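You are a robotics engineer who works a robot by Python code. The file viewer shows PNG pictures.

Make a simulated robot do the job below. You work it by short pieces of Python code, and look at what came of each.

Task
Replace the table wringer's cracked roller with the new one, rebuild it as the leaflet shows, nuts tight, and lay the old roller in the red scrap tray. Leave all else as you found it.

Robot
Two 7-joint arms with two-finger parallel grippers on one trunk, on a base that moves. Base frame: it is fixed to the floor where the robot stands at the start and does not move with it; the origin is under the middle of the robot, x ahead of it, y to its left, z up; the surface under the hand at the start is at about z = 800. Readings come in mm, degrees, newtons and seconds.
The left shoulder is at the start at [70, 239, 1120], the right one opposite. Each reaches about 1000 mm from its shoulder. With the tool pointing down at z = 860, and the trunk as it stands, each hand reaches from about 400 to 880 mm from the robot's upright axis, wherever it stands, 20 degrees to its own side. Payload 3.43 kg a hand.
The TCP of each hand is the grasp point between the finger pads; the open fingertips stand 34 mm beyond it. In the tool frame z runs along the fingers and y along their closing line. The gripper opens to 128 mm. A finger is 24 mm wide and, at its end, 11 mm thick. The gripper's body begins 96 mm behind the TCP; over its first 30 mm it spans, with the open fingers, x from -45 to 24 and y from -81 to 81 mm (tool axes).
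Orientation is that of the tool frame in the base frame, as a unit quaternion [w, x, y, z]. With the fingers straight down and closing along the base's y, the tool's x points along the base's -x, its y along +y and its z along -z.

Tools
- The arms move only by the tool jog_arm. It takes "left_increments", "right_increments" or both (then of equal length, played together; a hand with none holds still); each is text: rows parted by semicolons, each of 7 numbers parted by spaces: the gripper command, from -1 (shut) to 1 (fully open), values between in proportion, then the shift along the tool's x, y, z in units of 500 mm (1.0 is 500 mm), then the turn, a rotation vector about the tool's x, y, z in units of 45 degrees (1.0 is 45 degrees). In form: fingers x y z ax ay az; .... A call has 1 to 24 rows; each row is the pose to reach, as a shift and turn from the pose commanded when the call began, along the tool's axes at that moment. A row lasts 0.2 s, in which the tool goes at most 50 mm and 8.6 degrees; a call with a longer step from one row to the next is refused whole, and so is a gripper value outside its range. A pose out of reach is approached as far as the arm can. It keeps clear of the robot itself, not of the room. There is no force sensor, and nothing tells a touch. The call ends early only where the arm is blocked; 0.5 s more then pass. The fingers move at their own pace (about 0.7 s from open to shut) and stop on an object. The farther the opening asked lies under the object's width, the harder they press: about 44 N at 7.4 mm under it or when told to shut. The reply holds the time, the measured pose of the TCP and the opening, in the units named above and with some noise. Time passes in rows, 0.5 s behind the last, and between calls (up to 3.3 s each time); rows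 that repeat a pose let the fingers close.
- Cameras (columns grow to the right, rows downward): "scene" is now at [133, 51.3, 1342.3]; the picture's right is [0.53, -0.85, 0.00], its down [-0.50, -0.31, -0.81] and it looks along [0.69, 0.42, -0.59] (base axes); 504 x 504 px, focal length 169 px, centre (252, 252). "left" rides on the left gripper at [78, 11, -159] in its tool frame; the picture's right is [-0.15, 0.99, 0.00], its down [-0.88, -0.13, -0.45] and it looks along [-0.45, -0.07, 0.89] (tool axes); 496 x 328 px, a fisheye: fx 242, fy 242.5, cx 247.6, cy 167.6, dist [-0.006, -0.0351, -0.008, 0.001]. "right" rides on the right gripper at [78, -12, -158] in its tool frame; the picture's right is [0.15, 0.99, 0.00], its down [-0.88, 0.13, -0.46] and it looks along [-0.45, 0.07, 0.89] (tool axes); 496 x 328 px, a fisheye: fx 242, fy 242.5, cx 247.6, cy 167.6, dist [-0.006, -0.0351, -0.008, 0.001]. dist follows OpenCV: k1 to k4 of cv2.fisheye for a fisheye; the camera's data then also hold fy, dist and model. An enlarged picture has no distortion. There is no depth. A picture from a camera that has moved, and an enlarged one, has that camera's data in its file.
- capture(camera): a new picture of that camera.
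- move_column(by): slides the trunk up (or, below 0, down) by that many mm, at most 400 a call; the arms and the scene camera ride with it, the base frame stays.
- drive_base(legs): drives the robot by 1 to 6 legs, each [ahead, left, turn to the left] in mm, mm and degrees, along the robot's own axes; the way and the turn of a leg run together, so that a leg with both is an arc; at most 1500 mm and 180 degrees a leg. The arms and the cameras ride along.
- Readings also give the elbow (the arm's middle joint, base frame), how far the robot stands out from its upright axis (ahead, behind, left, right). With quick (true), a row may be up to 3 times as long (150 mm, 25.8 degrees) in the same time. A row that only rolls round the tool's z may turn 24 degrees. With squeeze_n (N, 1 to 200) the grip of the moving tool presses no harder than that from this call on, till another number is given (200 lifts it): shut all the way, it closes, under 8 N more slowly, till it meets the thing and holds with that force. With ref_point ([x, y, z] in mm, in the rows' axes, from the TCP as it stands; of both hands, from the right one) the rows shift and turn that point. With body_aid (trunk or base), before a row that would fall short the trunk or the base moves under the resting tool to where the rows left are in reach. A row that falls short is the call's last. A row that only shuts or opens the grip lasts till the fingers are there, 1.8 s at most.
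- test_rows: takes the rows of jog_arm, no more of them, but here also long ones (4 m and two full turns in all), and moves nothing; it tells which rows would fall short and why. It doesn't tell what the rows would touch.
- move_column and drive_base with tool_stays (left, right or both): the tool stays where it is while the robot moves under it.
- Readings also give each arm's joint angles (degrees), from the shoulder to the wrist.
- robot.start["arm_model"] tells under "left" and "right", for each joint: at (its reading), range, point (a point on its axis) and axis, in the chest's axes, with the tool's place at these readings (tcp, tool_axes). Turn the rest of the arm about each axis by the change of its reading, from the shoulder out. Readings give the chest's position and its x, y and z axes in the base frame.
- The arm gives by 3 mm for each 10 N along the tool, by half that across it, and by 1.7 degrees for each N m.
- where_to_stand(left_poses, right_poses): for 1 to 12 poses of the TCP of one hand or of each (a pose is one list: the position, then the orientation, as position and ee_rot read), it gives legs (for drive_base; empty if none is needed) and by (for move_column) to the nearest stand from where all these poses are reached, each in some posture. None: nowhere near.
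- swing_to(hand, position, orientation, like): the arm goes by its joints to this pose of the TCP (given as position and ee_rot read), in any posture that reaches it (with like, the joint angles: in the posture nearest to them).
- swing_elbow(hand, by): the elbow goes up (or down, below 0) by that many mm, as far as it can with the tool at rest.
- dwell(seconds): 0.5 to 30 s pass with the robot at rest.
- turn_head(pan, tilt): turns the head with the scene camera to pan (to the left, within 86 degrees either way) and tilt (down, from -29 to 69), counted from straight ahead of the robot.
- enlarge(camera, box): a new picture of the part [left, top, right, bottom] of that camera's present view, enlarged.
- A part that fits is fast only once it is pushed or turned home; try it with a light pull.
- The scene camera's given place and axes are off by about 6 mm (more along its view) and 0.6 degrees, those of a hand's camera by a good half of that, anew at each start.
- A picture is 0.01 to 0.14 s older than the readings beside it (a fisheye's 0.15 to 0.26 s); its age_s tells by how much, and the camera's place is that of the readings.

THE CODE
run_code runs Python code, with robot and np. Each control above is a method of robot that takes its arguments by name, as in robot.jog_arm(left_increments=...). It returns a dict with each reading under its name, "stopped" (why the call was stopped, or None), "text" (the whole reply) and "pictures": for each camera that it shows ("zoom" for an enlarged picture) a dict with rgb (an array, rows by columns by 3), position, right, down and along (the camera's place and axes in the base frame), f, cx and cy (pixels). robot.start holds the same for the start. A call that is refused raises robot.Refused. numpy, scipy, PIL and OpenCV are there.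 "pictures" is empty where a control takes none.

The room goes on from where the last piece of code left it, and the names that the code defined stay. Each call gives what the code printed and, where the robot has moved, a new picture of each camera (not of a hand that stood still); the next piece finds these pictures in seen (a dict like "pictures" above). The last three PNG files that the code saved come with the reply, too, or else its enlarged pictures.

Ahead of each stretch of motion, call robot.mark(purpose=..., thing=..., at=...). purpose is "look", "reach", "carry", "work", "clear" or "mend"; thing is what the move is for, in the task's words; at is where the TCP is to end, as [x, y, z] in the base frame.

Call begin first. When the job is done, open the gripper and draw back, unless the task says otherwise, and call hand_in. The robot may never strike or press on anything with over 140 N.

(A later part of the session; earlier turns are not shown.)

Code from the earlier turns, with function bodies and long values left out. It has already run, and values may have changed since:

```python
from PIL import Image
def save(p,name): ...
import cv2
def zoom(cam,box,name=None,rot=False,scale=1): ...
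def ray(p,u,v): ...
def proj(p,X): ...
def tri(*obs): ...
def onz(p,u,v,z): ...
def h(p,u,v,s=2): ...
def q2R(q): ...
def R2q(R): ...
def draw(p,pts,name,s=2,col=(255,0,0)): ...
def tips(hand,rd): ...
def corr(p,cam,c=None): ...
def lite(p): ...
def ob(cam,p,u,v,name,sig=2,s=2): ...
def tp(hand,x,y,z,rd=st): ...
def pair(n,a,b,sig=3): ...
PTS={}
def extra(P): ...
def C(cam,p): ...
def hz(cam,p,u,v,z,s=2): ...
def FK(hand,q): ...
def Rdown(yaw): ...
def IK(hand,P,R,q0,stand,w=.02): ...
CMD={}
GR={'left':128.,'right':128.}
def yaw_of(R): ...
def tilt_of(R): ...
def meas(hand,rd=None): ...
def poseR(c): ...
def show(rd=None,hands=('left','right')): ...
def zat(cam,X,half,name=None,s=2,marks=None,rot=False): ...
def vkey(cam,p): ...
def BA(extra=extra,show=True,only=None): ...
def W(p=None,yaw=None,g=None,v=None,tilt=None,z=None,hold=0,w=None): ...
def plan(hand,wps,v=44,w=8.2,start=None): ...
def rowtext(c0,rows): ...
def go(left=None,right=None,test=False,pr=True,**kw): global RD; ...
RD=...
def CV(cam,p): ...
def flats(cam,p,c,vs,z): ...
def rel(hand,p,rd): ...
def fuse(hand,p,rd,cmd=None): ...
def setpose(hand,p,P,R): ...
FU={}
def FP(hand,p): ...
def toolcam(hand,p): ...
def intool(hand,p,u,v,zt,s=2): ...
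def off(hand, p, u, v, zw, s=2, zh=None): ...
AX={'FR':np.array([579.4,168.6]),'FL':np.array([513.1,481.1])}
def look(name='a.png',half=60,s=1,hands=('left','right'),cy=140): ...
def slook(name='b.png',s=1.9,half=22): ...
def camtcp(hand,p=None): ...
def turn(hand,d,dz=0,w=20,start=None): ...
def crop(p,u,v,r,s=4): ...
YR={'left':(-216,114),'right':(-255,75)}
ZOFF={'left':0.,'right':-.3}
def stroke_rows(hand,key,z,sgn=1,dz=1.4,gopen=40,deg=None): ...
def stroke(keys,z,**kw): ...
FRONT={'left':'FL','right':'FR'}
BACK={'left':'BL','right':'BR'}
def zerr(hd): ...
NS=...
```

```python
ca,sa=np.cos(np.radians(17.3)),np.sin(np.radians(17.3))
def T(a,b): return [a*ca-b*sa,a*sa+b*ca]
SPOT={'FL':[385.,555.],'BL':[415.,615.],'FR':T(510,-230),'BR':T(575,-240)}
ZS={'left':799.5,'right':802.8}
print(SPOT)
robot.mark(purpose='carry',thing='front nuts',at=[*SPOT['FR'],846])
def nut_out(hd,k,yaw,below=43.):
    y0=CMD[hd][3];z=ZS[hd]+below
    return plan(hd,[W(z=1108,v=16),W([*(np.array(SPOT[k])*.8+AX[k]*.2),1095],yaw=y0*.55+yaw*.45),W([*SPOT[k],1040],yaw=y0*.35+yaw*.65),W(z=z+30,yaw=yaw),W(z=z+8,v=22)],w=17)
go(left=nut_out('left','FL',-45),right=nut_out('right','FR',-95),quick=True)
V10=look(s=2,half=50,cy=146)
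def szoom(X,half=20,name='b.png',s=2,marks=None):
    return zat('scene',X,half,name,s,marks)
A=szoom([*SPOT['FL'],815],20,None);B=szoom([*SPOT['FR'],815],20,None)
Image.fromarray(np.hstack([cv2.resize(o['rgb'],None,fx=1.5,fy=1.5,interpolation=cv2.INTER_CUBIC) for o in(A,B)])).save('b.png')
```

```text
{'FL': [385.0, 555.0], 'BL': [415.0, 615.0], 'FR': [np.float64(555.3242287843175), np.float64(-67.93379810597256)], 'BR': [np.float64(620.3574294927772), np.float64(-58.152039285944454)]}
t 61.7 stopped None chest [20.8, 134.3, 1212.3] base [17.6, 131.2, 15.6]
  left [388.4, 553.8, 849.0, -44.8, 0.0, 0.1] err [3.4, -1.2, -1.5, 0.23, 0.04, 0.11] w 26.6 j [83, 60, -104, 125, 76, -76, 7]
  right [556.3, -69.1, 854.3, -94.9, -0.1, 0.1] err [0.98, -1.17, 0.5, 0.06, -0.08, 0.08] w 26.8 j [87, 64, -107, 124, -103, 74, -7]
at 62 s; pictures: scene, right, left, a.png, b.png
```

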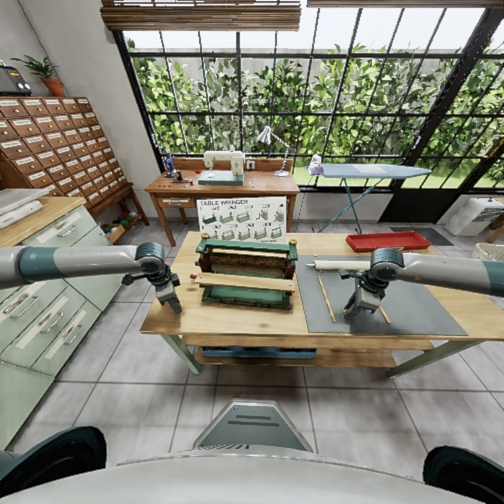

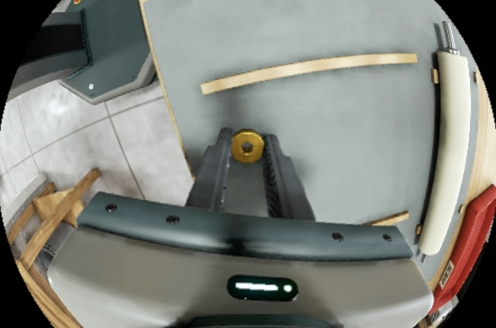

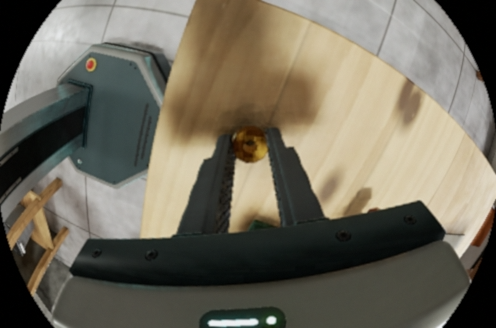

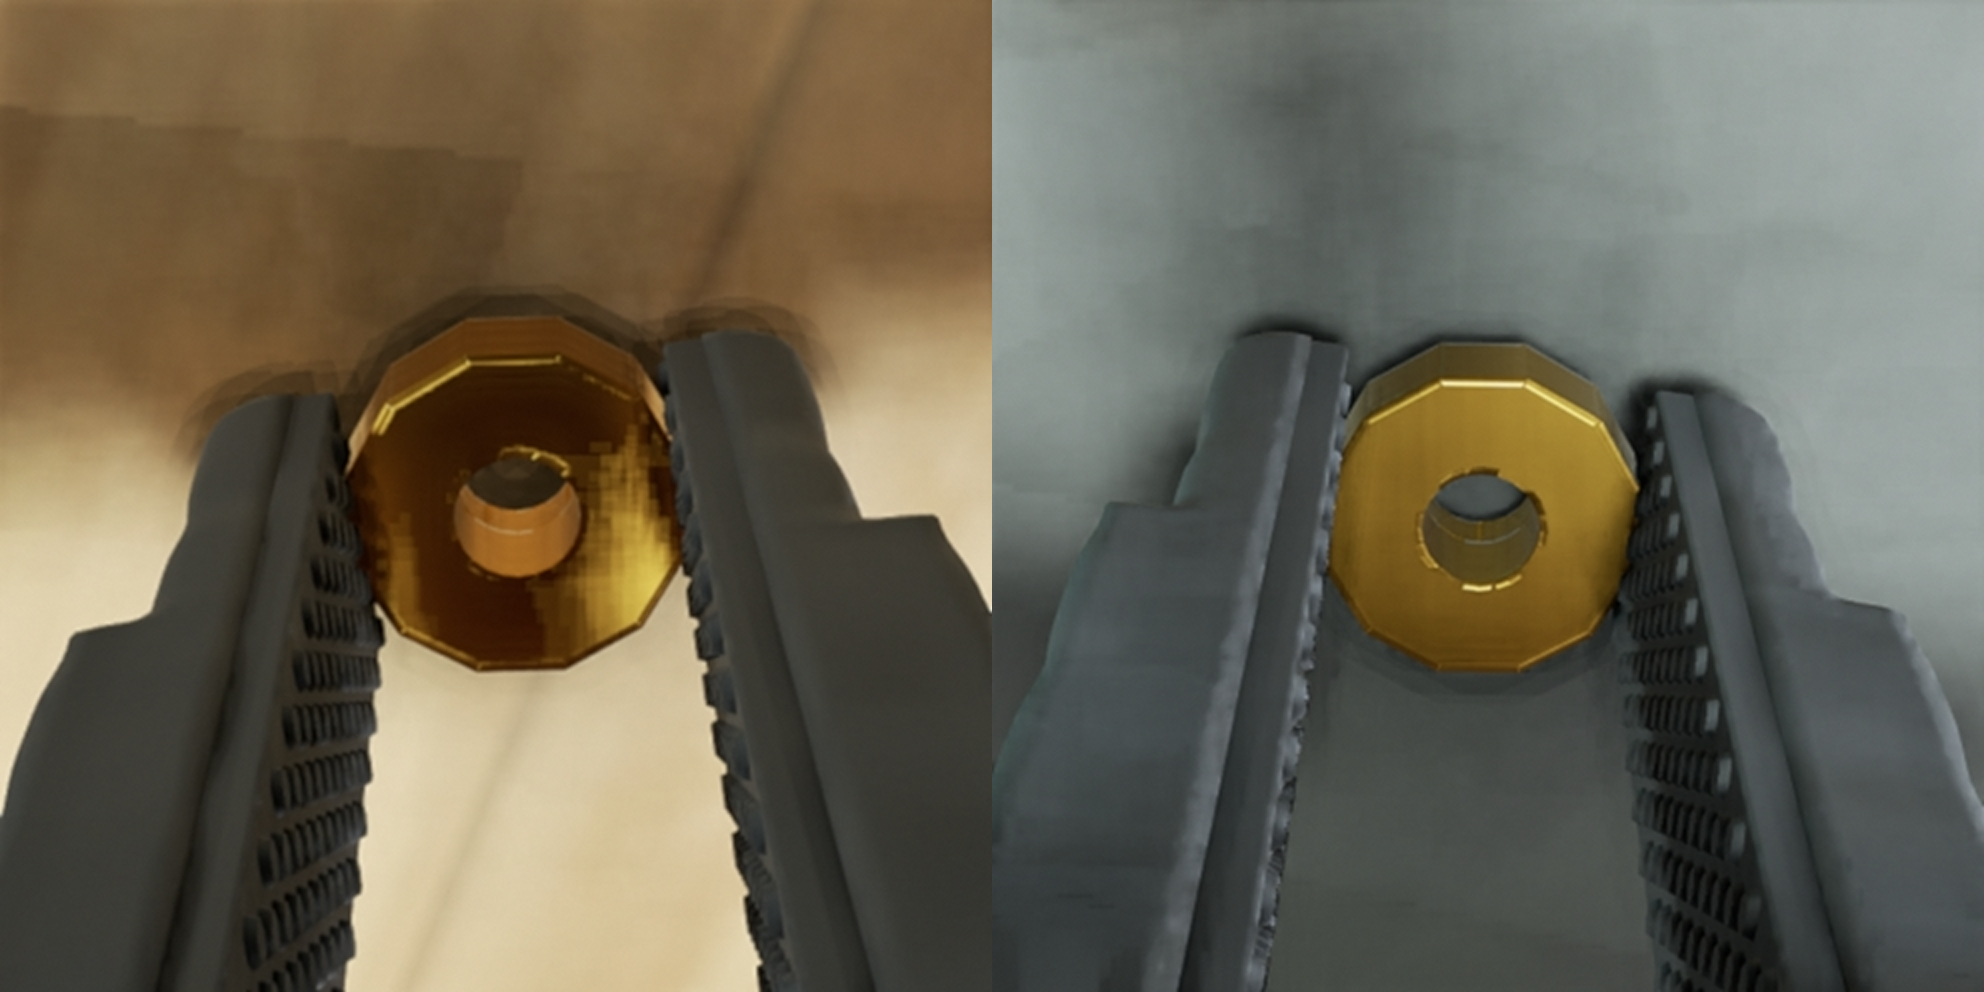

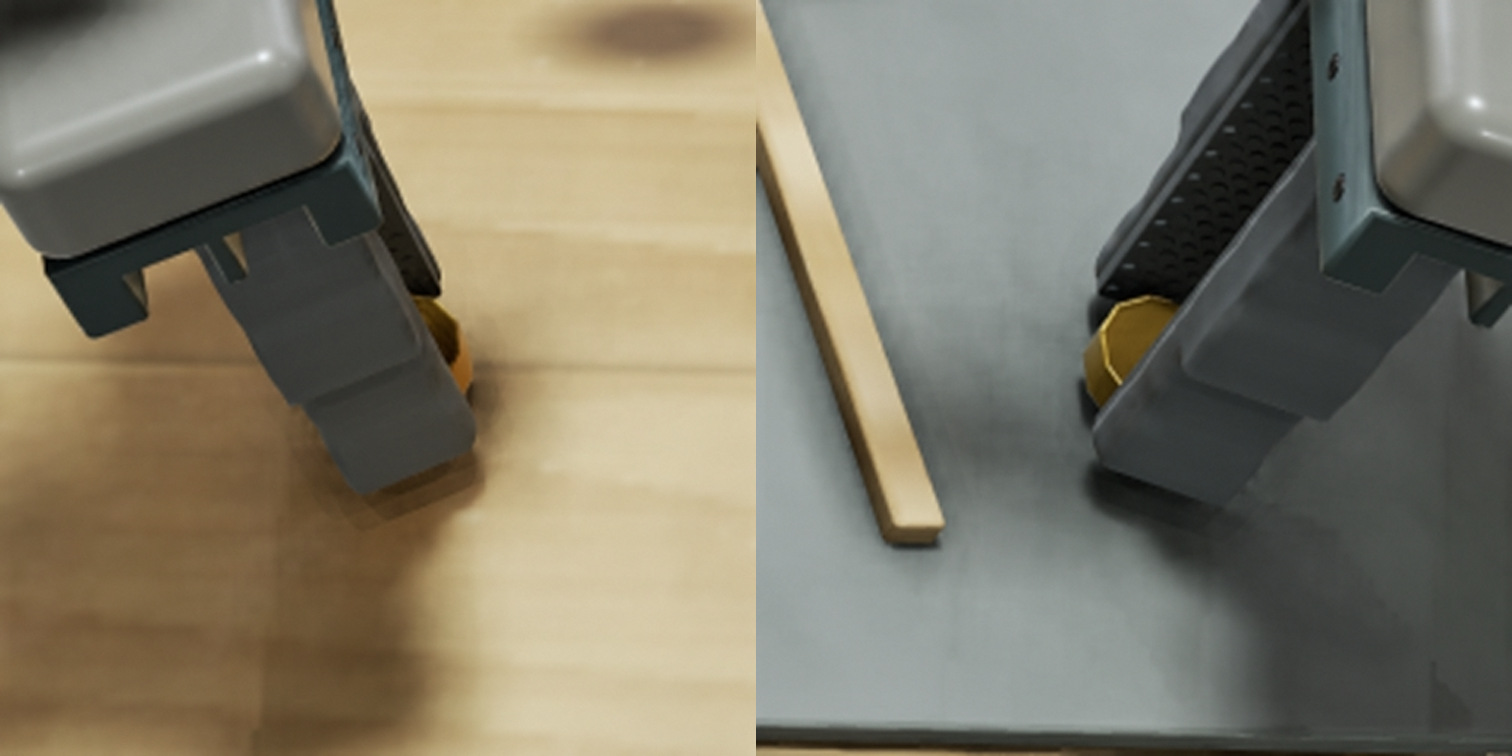

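```python
FU[vkey('right',seen['right'])]=fuse('right',seen['right'],RD,CMD['right'])
R10a=FP('right',zoom('right',[190,40,300,130]));draw(C('right',R10a),[PTS[n] for n in PTS],'a.png')
R10b=FP('right',zoom('right',[395,15,470,95]));draw(C('right',R10b),[PTS[n] for n in PTS],'b.png')
S10=slook('c.png')
```

```text
at 62 s; pictures: a.png, b.png, c.png
```

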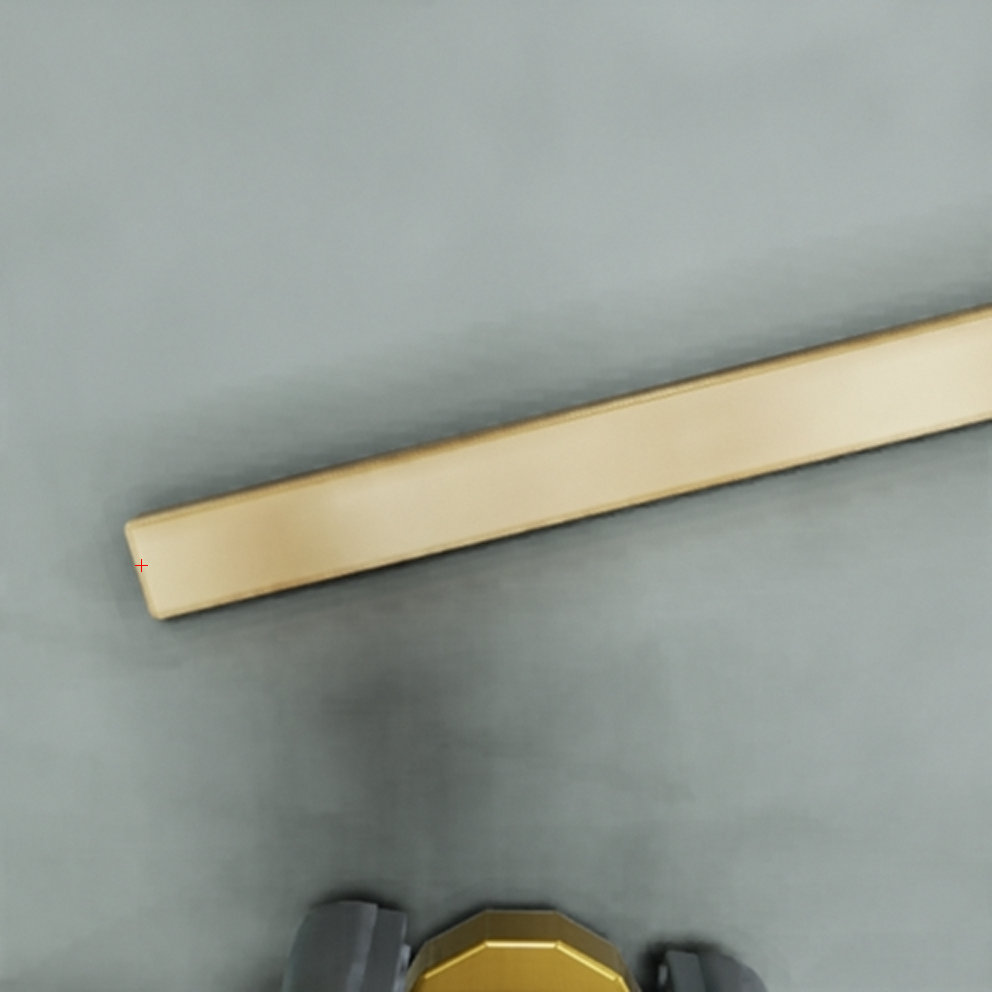

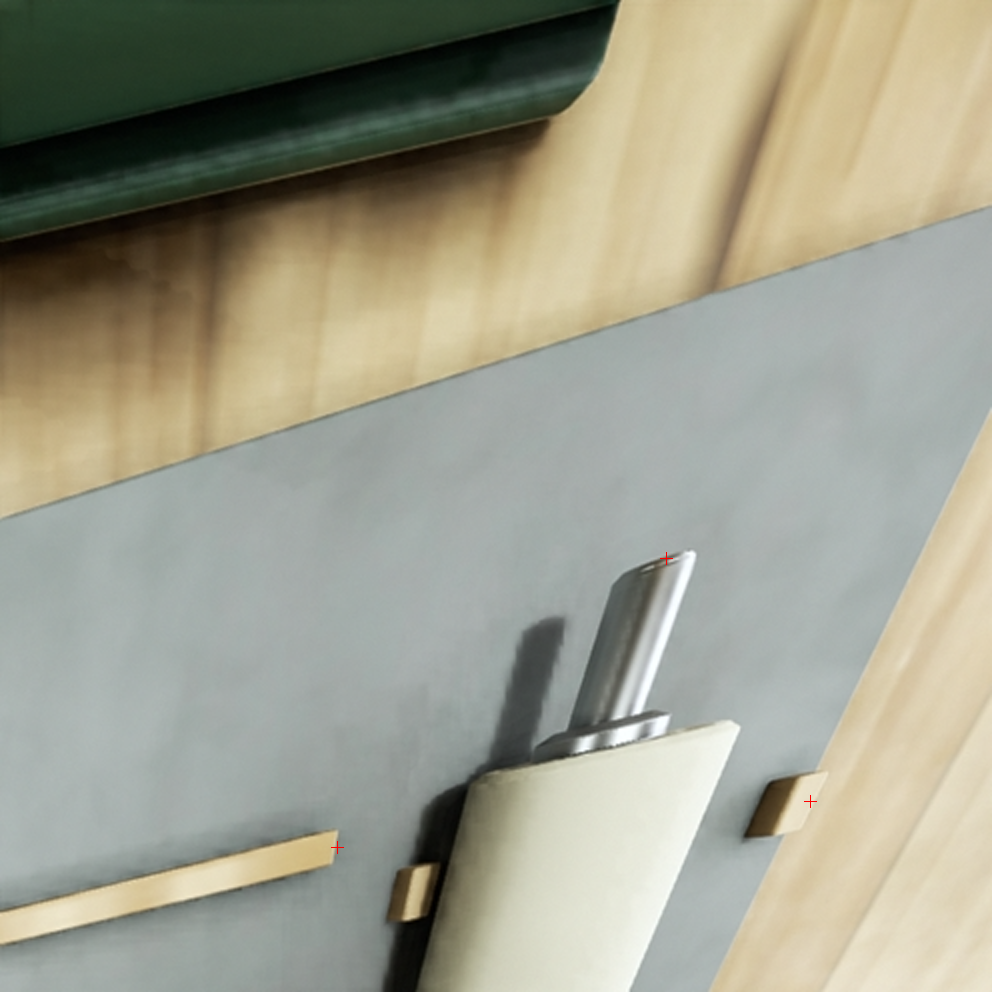

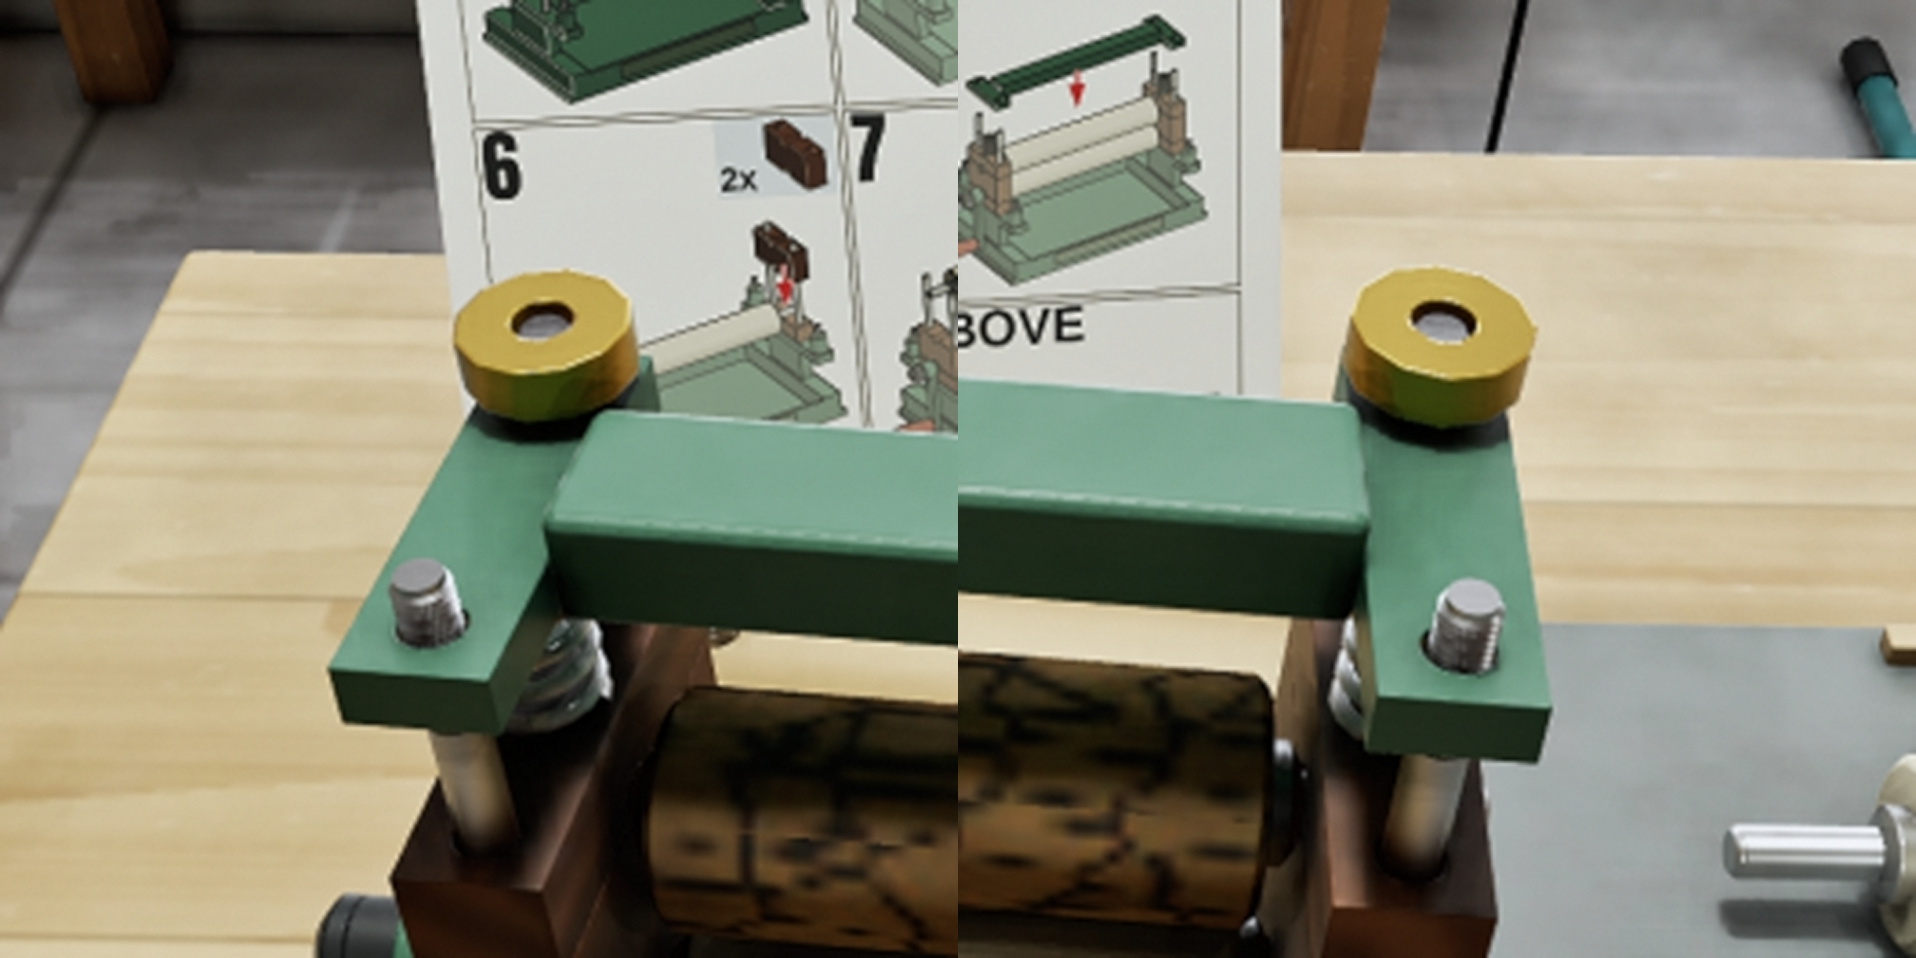

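```python
ob('right',R10a,140,571,'C_b1n',4);ob('right',R10b,335,847,'C_b1f',3);ob('right',R10b,654,567,'rollLtip',5);ob('right',R10b,801,803,'ch1',4)
BA(only=('C_','M_','T_','roll','ch'))
go(left=plan('left',[W(z=841.5)],v=5),right=plan('right',[W(z=844.5)],v=5))
print(zerr('left'),zerr('right'))
```

```text
scene [-6.3, 3.13, 5.18, -0.58, -0.04, -0.33, -0.01] [1.35, 1.56, 1.36, 0.15, 0.12, 0.07, 0.19]
left [-1.22, 1.48, 9.41, 0.15, -0.17, 0.14, -0.02] [0.63, 0.6, 0.75, 0.16, 0.16, 0.15, 0.2]
right [-0.83, 4.19, -4.75, 0.31, 0.33, -0.01, 0.03] [0.42, 0.43, 0.67, 0.1, 0.09, 0.08, 0.19]
C_b1f [718.99  37.15 812.77] [0.9  0.66 1.21]
C_b1n [513.78 -23.53 812.66] [0.59 0.6  1.24]
C_b2f [ 775.66 -154.07  812.69] [1.52 1.28 1.3 ]
C_b2n [ 570.57 -214.97  812.66] [1.05 1.18 1.27]
M_BL [835.01 175.39 802.52] [2.14 1.7  2.1 ]
M_FL [452.29  61.42 802.53] [1.15 1.04 2.  ]
T_FL [274.45 640.25 799.05] [1.39 1.71 2.22]
T_knotL [484.36 556.26 799.07] [2.95 2.85 2.29]
T_knotR [428.67 219.32 799.06] [2.04 2.68 2.27]
ch1 [857.69  57.79 812.26] [2.67 1.   2.3 ]
ch2 [ 918.   -151.43  814.53] [4.5  2.25 4.92]
rollLtip [756.54  97.66 827.33] [1.1  0.64 1.33]
rollRtip [ 850.26 -240.15  834.8 ] [13.58  7.32 10.85]
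cost 35.1 [('right', 'tip', [2.3, 0.4])]
views max [0.39, 0.44, 0.2, 0.06, 0.04, 0.02]
t 62.7 stopped None chest [19.0, 135.1, 1213.1] base [17.6, 131.2, 15.6]
  left [384.0, 554.5, 842.0, -44.9, 0.0, 0.0] err [-1.0, -0.5, 0.5, 0.08, 0.0, 0.0] w 26.6 j [82, 60, -104, 125, 75, -75, 7]
  right [555.4, -69.5, 850.5, -95.0, -0.0, -0.3] err [0.08, -1.57, 6.0, -0.03, -0.01, -0.32] w 26.8 j [86, 64, -107, 124, -104, 74, -7]
1.2735174312317667 5.321724329638641
at 63 s; pictures: scene, right, left
```

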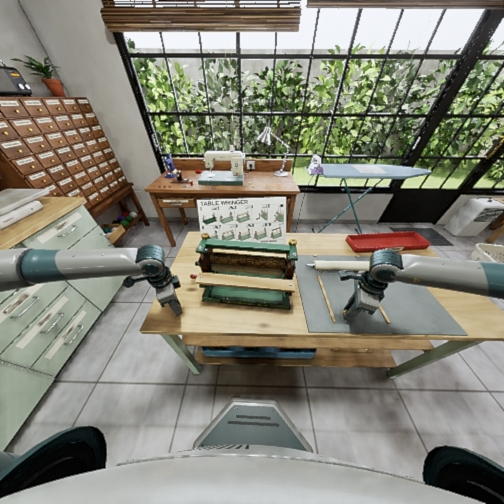

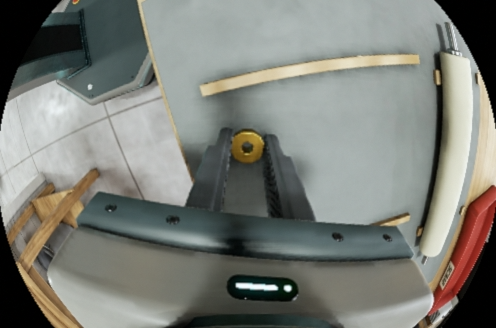

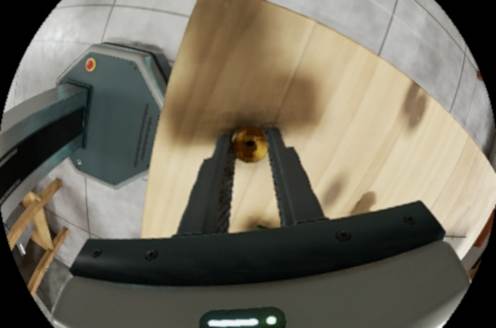

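```python
ZS={'left':800.,'right':806.6};ZN={'left':842.7,'right':849.7};YS={'FL':-45,'FR':-95}
robot.mark(purpose='reach',thing='back nuts',at=[*AX['BR'],1088])
def to_post(hd,k,yaw,zend=1088,g=42,first=None):
    y0=CMD[hd][3];p0=CMD[hd][:2].copy()
    return plan(hd,(first or [])+[W(z=ZN[hd]+40),W([*p0,1040],yaw=y0*.6+yaw*.4),W([*(p0*.75+AX[k]*.25),1108],yaw=y0*.42+yaw*.58),W([*AX[k],1108],yaw=y0*.05+yaw*.95),W(z=zend,yaw=yaw,v=20)],w=18)
go(left=to_post('left','BL',-213.3,first=[W(z=842.5,g=42,hold=1)]),right=to_post('right','BR',-243.3,first=[W(z=849,g=42,hold=1)]),quick=True)
V11=look(s=2,half=50,cy=146)
A=szoom([*SPOT['FL'],815],15,None);B=szoom([*SPOT['FR'],815],15,None)
Image.fromarray(np.hstack([A['rgb'],B['rgb']])).save('b.png')
```

```text
t 66.7 stopped None chest [22.7, 135.9, 1214.7] base [17.6, 131.2, 15.6]
  left [573.8, 492.9, 1087.4, 146.8, 0.0, 0.1] err [-1.7, -1.0, -0.6, 0.06, 0.03, 0.11] w 41.8 j [99, 36, -87, 95, 98, -98, -170]
  right [640.3, 179.7, 1086.9, 116.6, -0.3, 0.2] err [-1.6, -1.8, -1.1, -0.14, -0.29, 0.18] w 41.6 j [110, 28, -102, 96, -73, 86, 145]
at 67 s; pictures: scene, right, left, a.png, b.png
```

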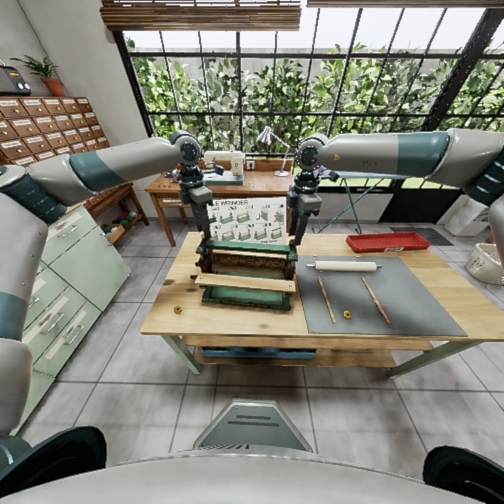

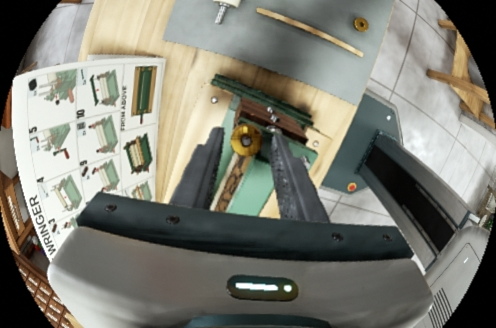

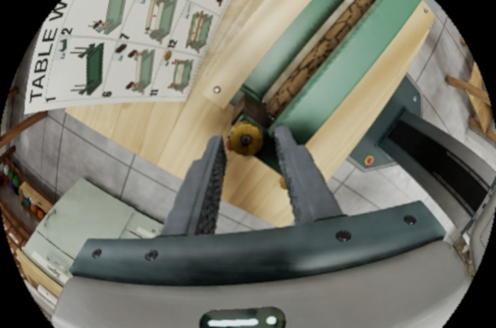

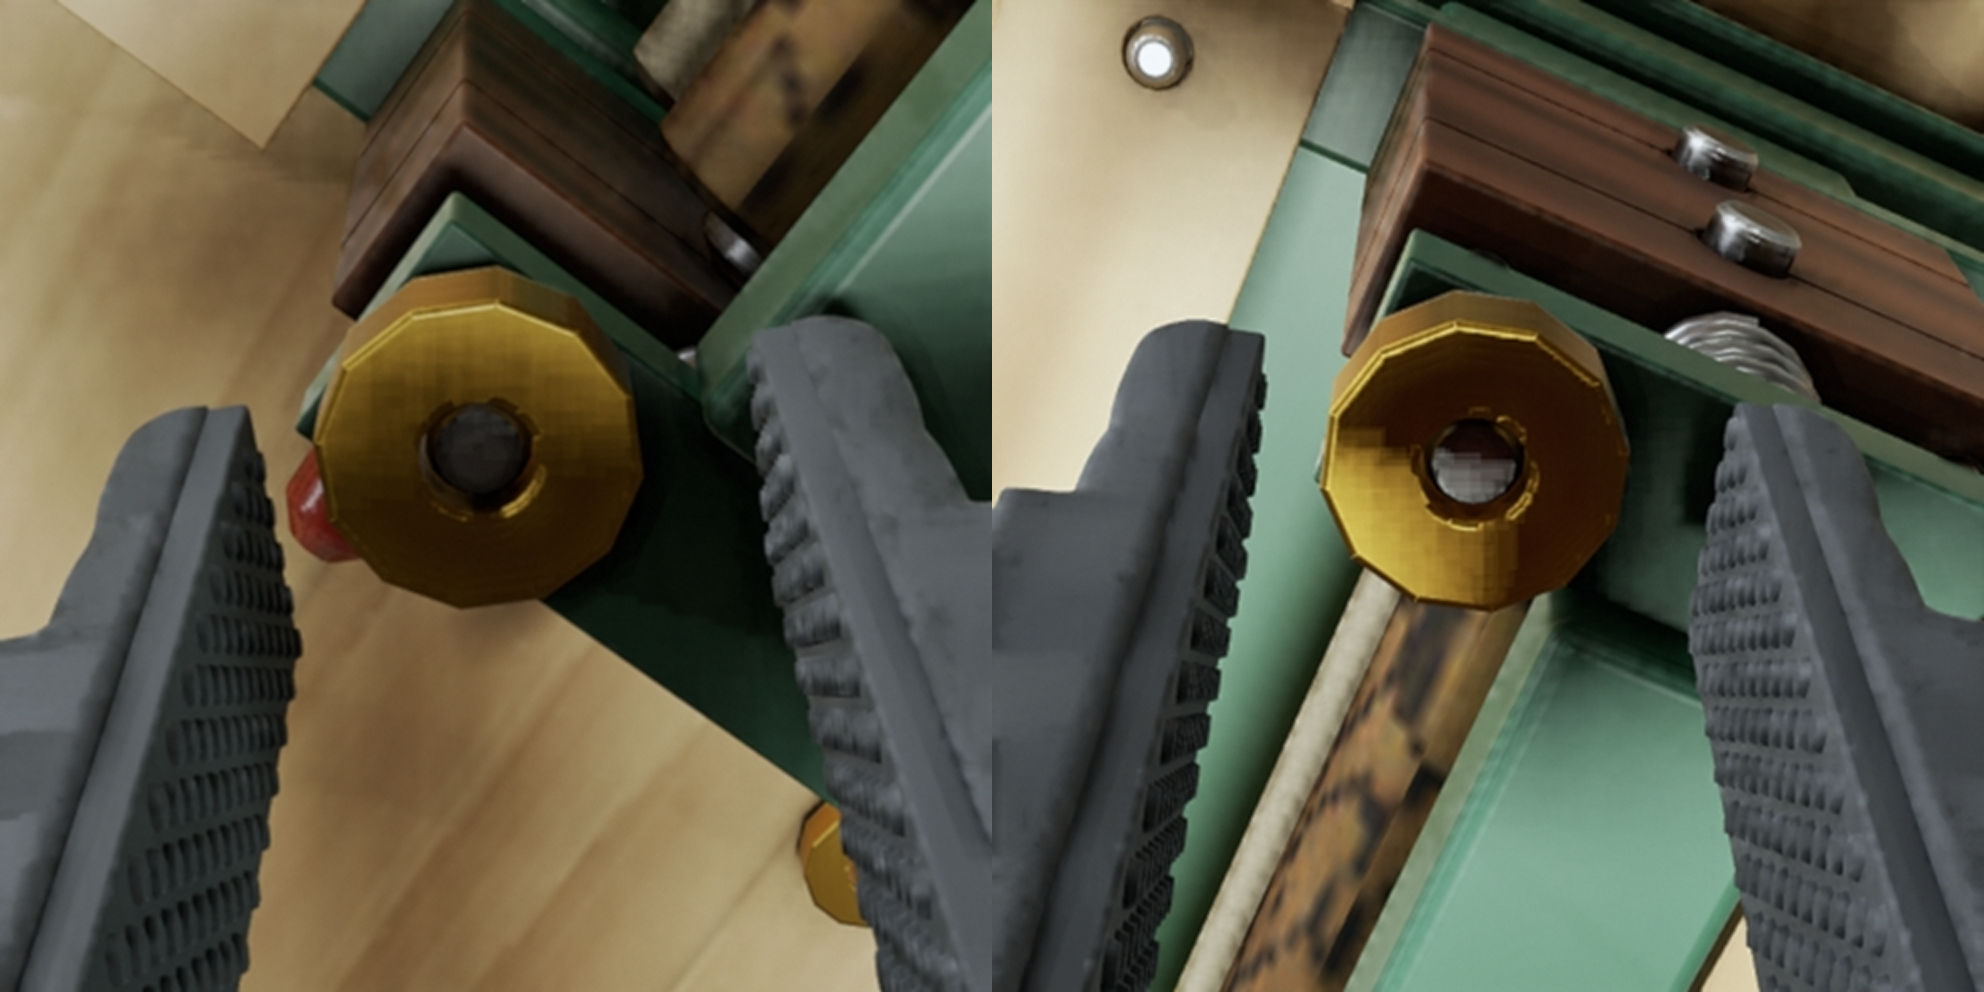

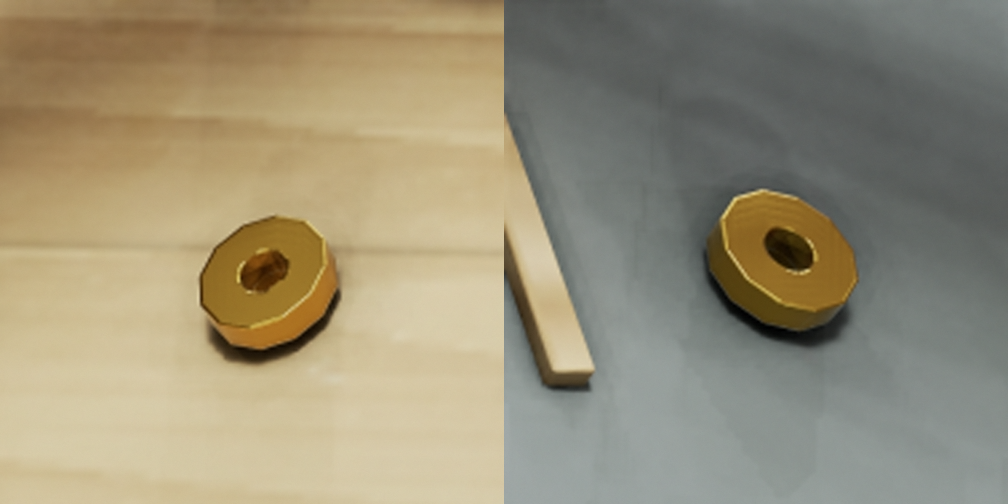

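```python
oL=off('left',V11['left'],479,456,1045.2);oR=off('right',V11['right'],1475-992,468,1045.1);print(oL,oR)
AX['BL']=CMD['left'][:2]+oL;AX['BR']=CMD['right'][:2]+oR;print(AX)
go(left=plan('left',[W([*AX['BL'],1077.3],hold=1),W(g=0)],v=11),right=plan('right',[W([*AX['BR'],1077.3],hold=1),W(g=0)],v=11))
print(zerr('left'),zerr('right'))
V12=look(s=1.5,half=40,cy=146)
```

```text
[2.75 2.14] [0.23 0.91]
{'FR': array([579.4, 168.6]), 'FL': array([513.1, 481.1]), 'BR': array([642.13, 182.41]), 'BL': array([578.25, 496.04])}
t 68.4 stopped None chest [22.4, 135.4, 1214.7] base [17.6, 131.2, 15.6]
  left [577.1, 495.0, 1076.4, 146.5, -0.3, 0.1] err [-1.15, -1.04, -0.9, -0.16, -0.33, 0.1] w 28.8 j [98, 36, -87, 94, 97, -97, -170]
  right [642.0, 179.0, 1075.1, 116.7, -0.1, -0.2] err [-0.13, -3.41, -2.2, -0.04, -0.12, -0.2] w 27.4 j [109, 28, -102, 97, -74, 85, 145]
-0.3732795777420961 -0.6550079804451343
at 68 s; pictures: scene, right, left, a.png
```

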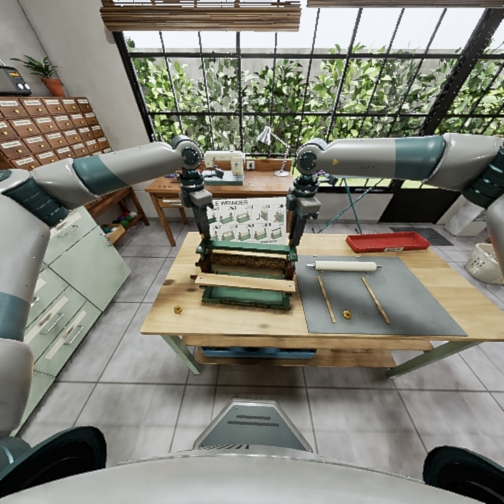

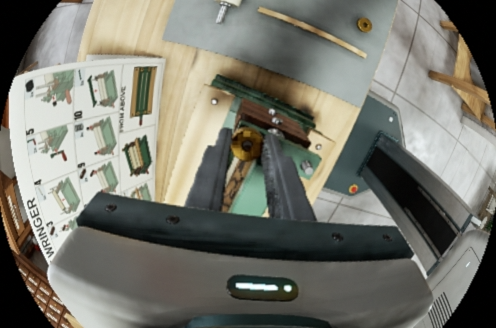

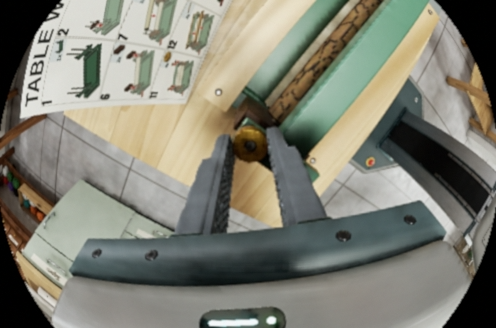

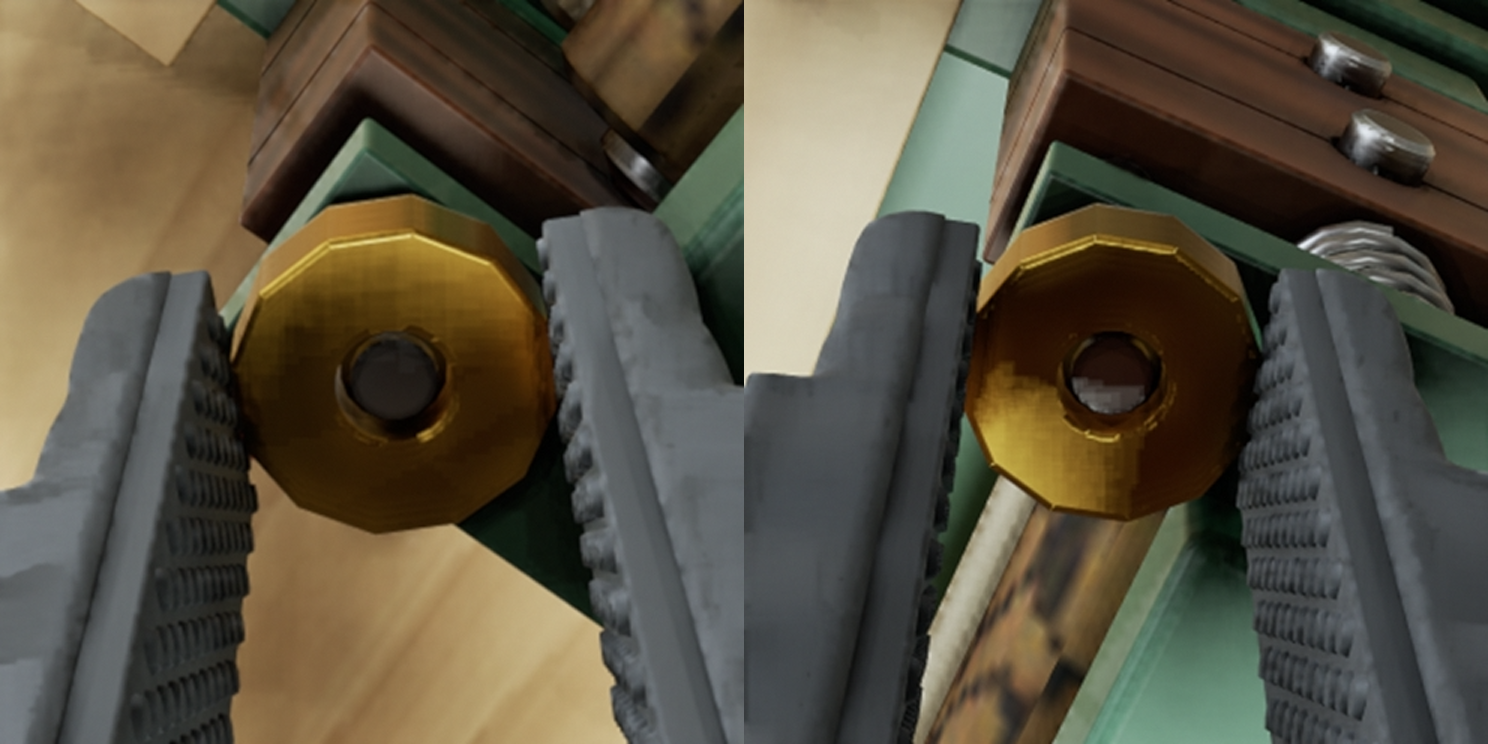

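```python
robot.mark(purpose='work',thing='back nuts',at=[*AX['BR'],1079])
YR={'left':(-206,124),'right':(-258,72)}
go(left=turn('left',337.3,2.5,w=20),right=turn('right',315.3,2.5,w=19),quick=True)
print(zerr('left'),zerr('right'))
V13=look(s=1.5,half=40,cy=146);S13=slook()
```

```text
t 72.8 stopped None chest [21.8, 134.2, 1215.1] base [17.6, 131.2, 15.6]
  left [576.2, 494.8, 1078.8, 123.7, -0.3, 0.0] err [-2.05, -1.24, -1.0, -0.31, -0.26, 0.01] w 28.8 j [114, 34, -111, 94, 109, -82, 163]
  right [640.6, 180.1, 1078.2, 72.3, -0.5, 0.3] err [-1.53, -2.31, -1.6, 0.34, -0.52, 0.33] w 26.5 j [96, 28, -83, 96, -84, 100, -168]
-0.11453973766469971 -2.4171706272447864
at 73 s; pictures: scene, right, left, a.png, b.png
```

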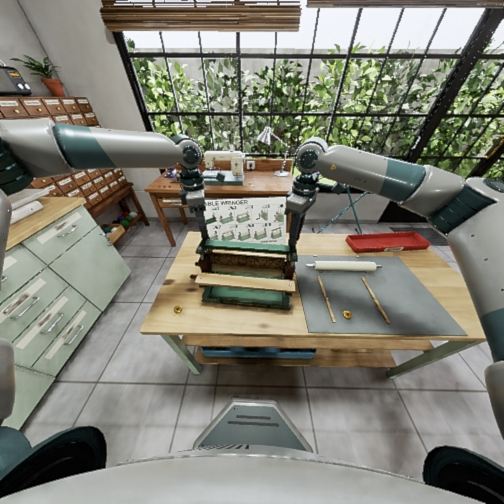

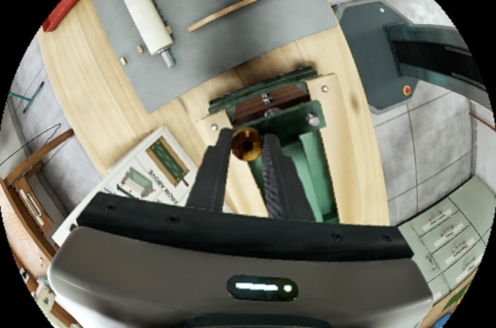

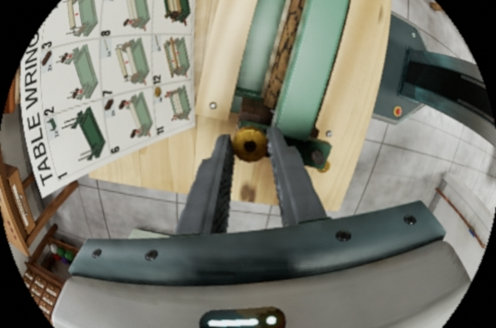

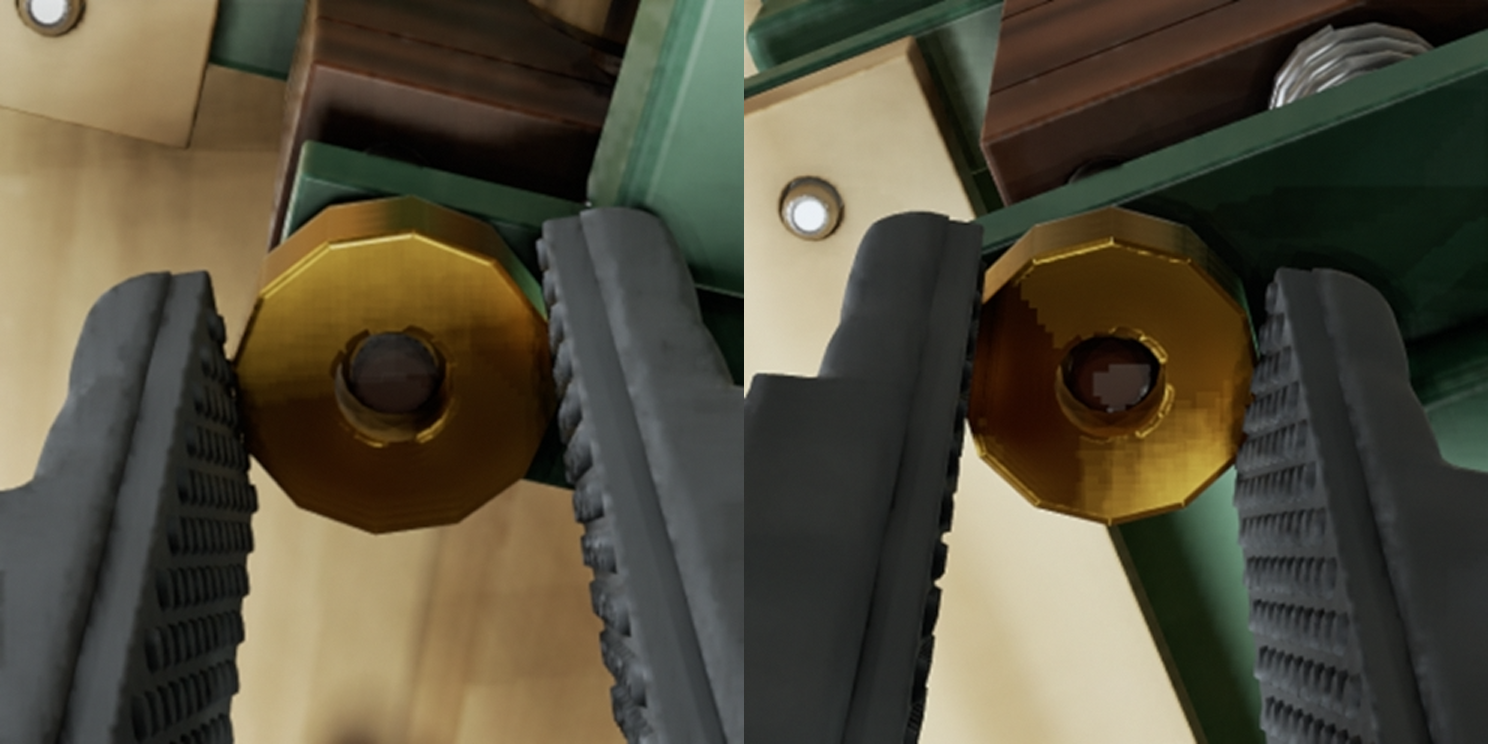

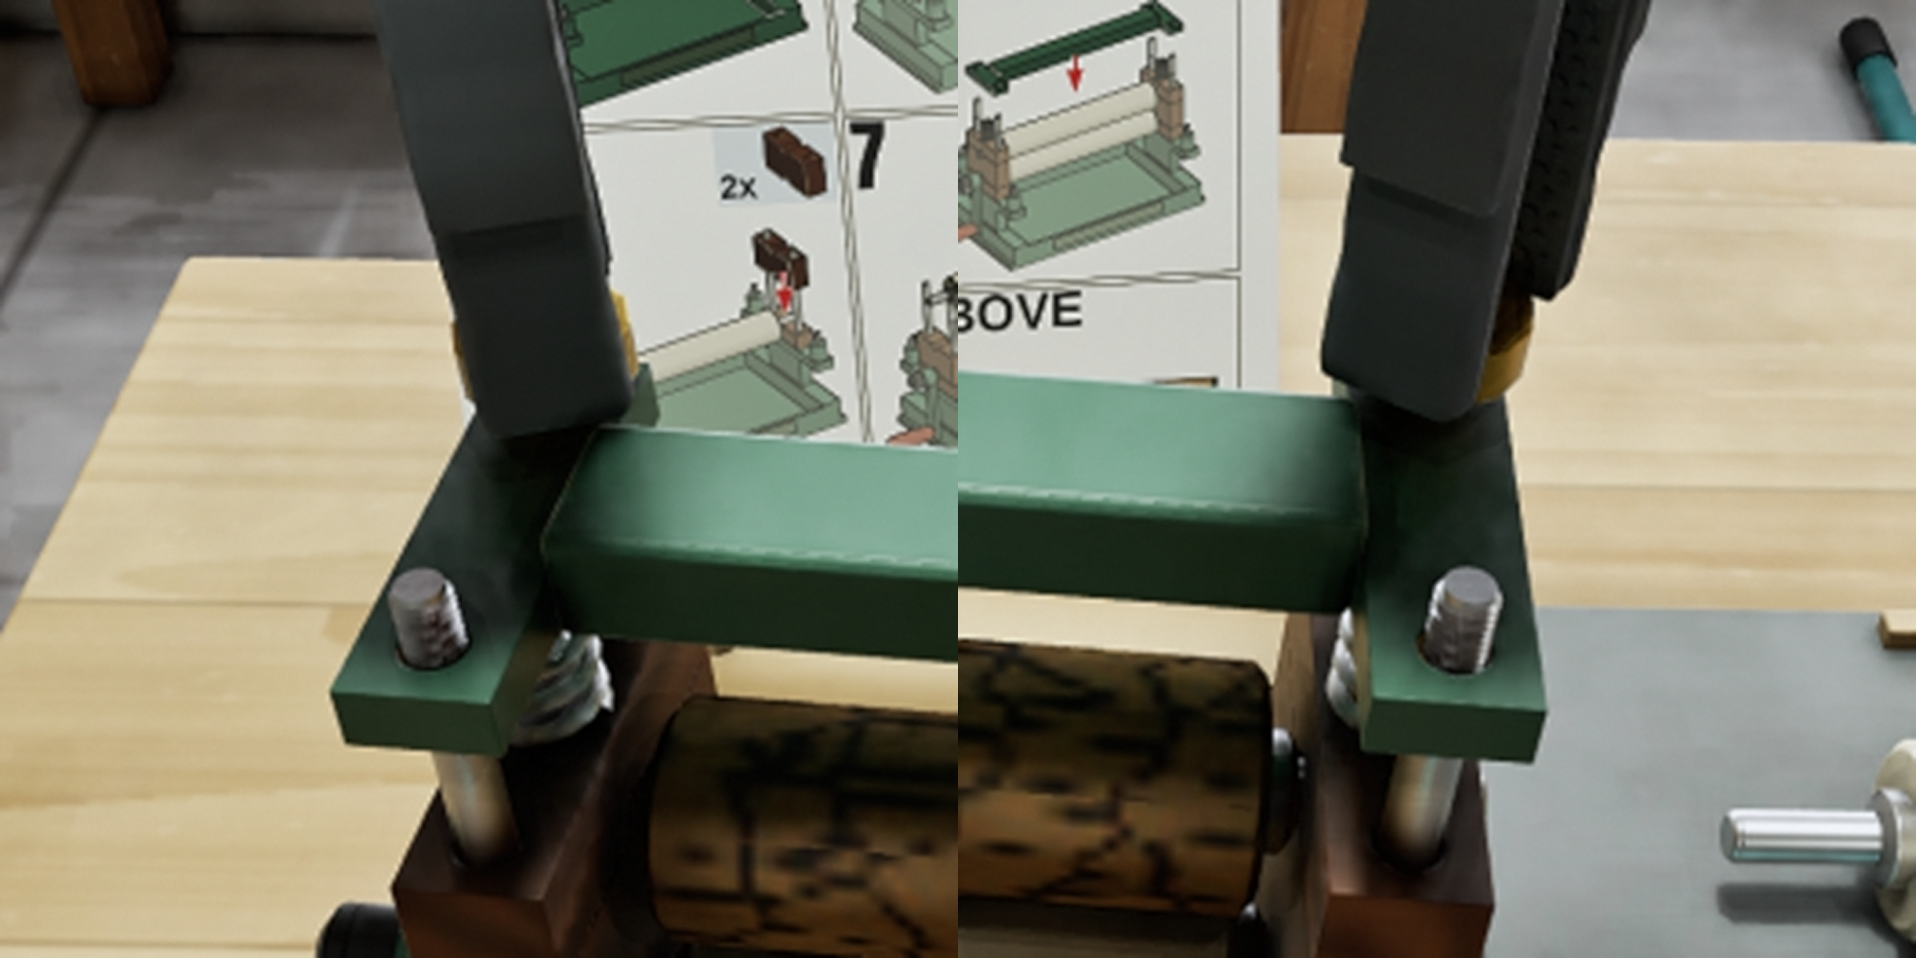

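```python
YR={'left':(-206,124),'right':(-260,70)}
for i,(z,dz) in enumerate([(1078.8,2),(1079.3,2),(1079.8,5),(1080.3,5)]):
    stroke(BACK,z,dz=dz)
    e={hd:round(zerr(hd),1) for hd in BACK};print(i+2,e)
    if max(abs(meas(hd)[4:]).max() for hd in BACK)>1: print('tilt');break
    if i>=2 and max(e.values())>-1.6:break
V14=look(s=1.5,half=40,cy=146);S14=slook()
```

```text
t 80.8 stopped None chest [22.1, 134.8, 1212.3] base [17.7, 131.2, 15.6]
  left [576.6, 494.5, 1080.3, 124.1, -0.3, 0.2] err [-1.65, -1.54, -0.5, 0.05, -0.3, 0.16] w 27.0 j [114, 35, -110, 94, 109, -83, 164]
  right [641.7, 180.8, 1079.7, 70.4, -0.2, 0.0] err [-0.43, -1.61, -0.8, 0.37, -0.16, 0.03] w 28.5 j [96, 29, -82, 96, -84, 100, -166]
   at grip {'left': 27.4, 'right': 28.5} {'left': np.float64(1077.6), 'right': np.float64(1080.1)} cam z {'left': np.float64(1080.4), 'right': np.float64(1079.7)}
2 {'left': np.float64(-0.4), 'right': np.float64(-0.8)}
t 89.0 stopped None chest [22.3, 136.4, 1214.9] base [17.6, 131.2, 15.6]
  left [575.5, 494.8, 1080.8, 123.6, -0.7, -0.0] err [-2.75, -1.24, -0.5, -0.36, -0.67, -0.03] w 28.1 j [113, 35, -110, 94, 109, -82, 163]
  right [641.3, 181.2, 1079.9, 70.0, 0.4, 0.2] err [-0.83, -1.21, -1.1, 0.05, 0.44, 0.17] w 28.0 j [96, 29, -83, 97, -83, 98, -166]
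   at grip {'left': 28.2, 'right': 28.0} {'left': np.float64(1079.2), 'right': np.float64(1079.7)} cam z {'left': np.float64(1080.6), 'right': np.float64(1080.9)}
3 {'left': np.float64(-0.6), 'right': np.float64(-0.6)}
t 97.1 stopped None chest [22.4, 134.7, 1215.3] base [17.7, 131.2, 15.6]
  left [577.3, 492.9, 1081.8, 123.8, -0.1, 0.2] err [-0.95, -3.14, -3.0, -0.21, -0.15, 0.21] w 28.5 j [113, 35, -109, 94, 109, -83, 164]
  right [639.6, 181.8, 1081.6, 70.0, -0.3, 0.2] err [-2.53, -0.61, -2.9, -0.04, -0.29, 0.22] w 27.0 j [96, 29, -83, 96, -84, 100, -166]
   at grip {'left': 28.6, 'right': 27.0} {'left': np.float64(1080.2), 'right': np.float64(1078.9)} cam z {'left': np.float64(1082.4), 'right': np.float64(1079.5)}
4 {'left': np.float64(-2.7), 'right': np.float64(-3.9)}
t 105.2 stopped None chest [22.5, 135.9, 1213.8] base [17.7, 131.2, 15.6]
  left [577.6, 494.6, 1086.1, 124.1, 0.0, 0.0] err [-0.65, -1.44, 0.8, 0.05, 0.0, 0.0] w 27.0 j [114, 35, -109, 94, 109, -83, 164]
  right [641.1, 180.6, 1085.2, 70.2, -0.2, 0.3] err [-1.03, -1.81, 0.2, 0.21, -0.2, 0.28] w 28.5 j [96, 29, -81, 96, -84, 101, -166]
   at grip {'left': 27.0, 'right': 28.5} {'left': np.float64(1080.8), 'right': np.float64(1079.8)} cam z {'left': np.float64(1086.7), 'right': np.float64(1084.9)}
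5 {'left': np.float64(1.1), 'right': np.float64(0.0)}
at 105 s; pictures: scene, right, left, a.png, b.png
```

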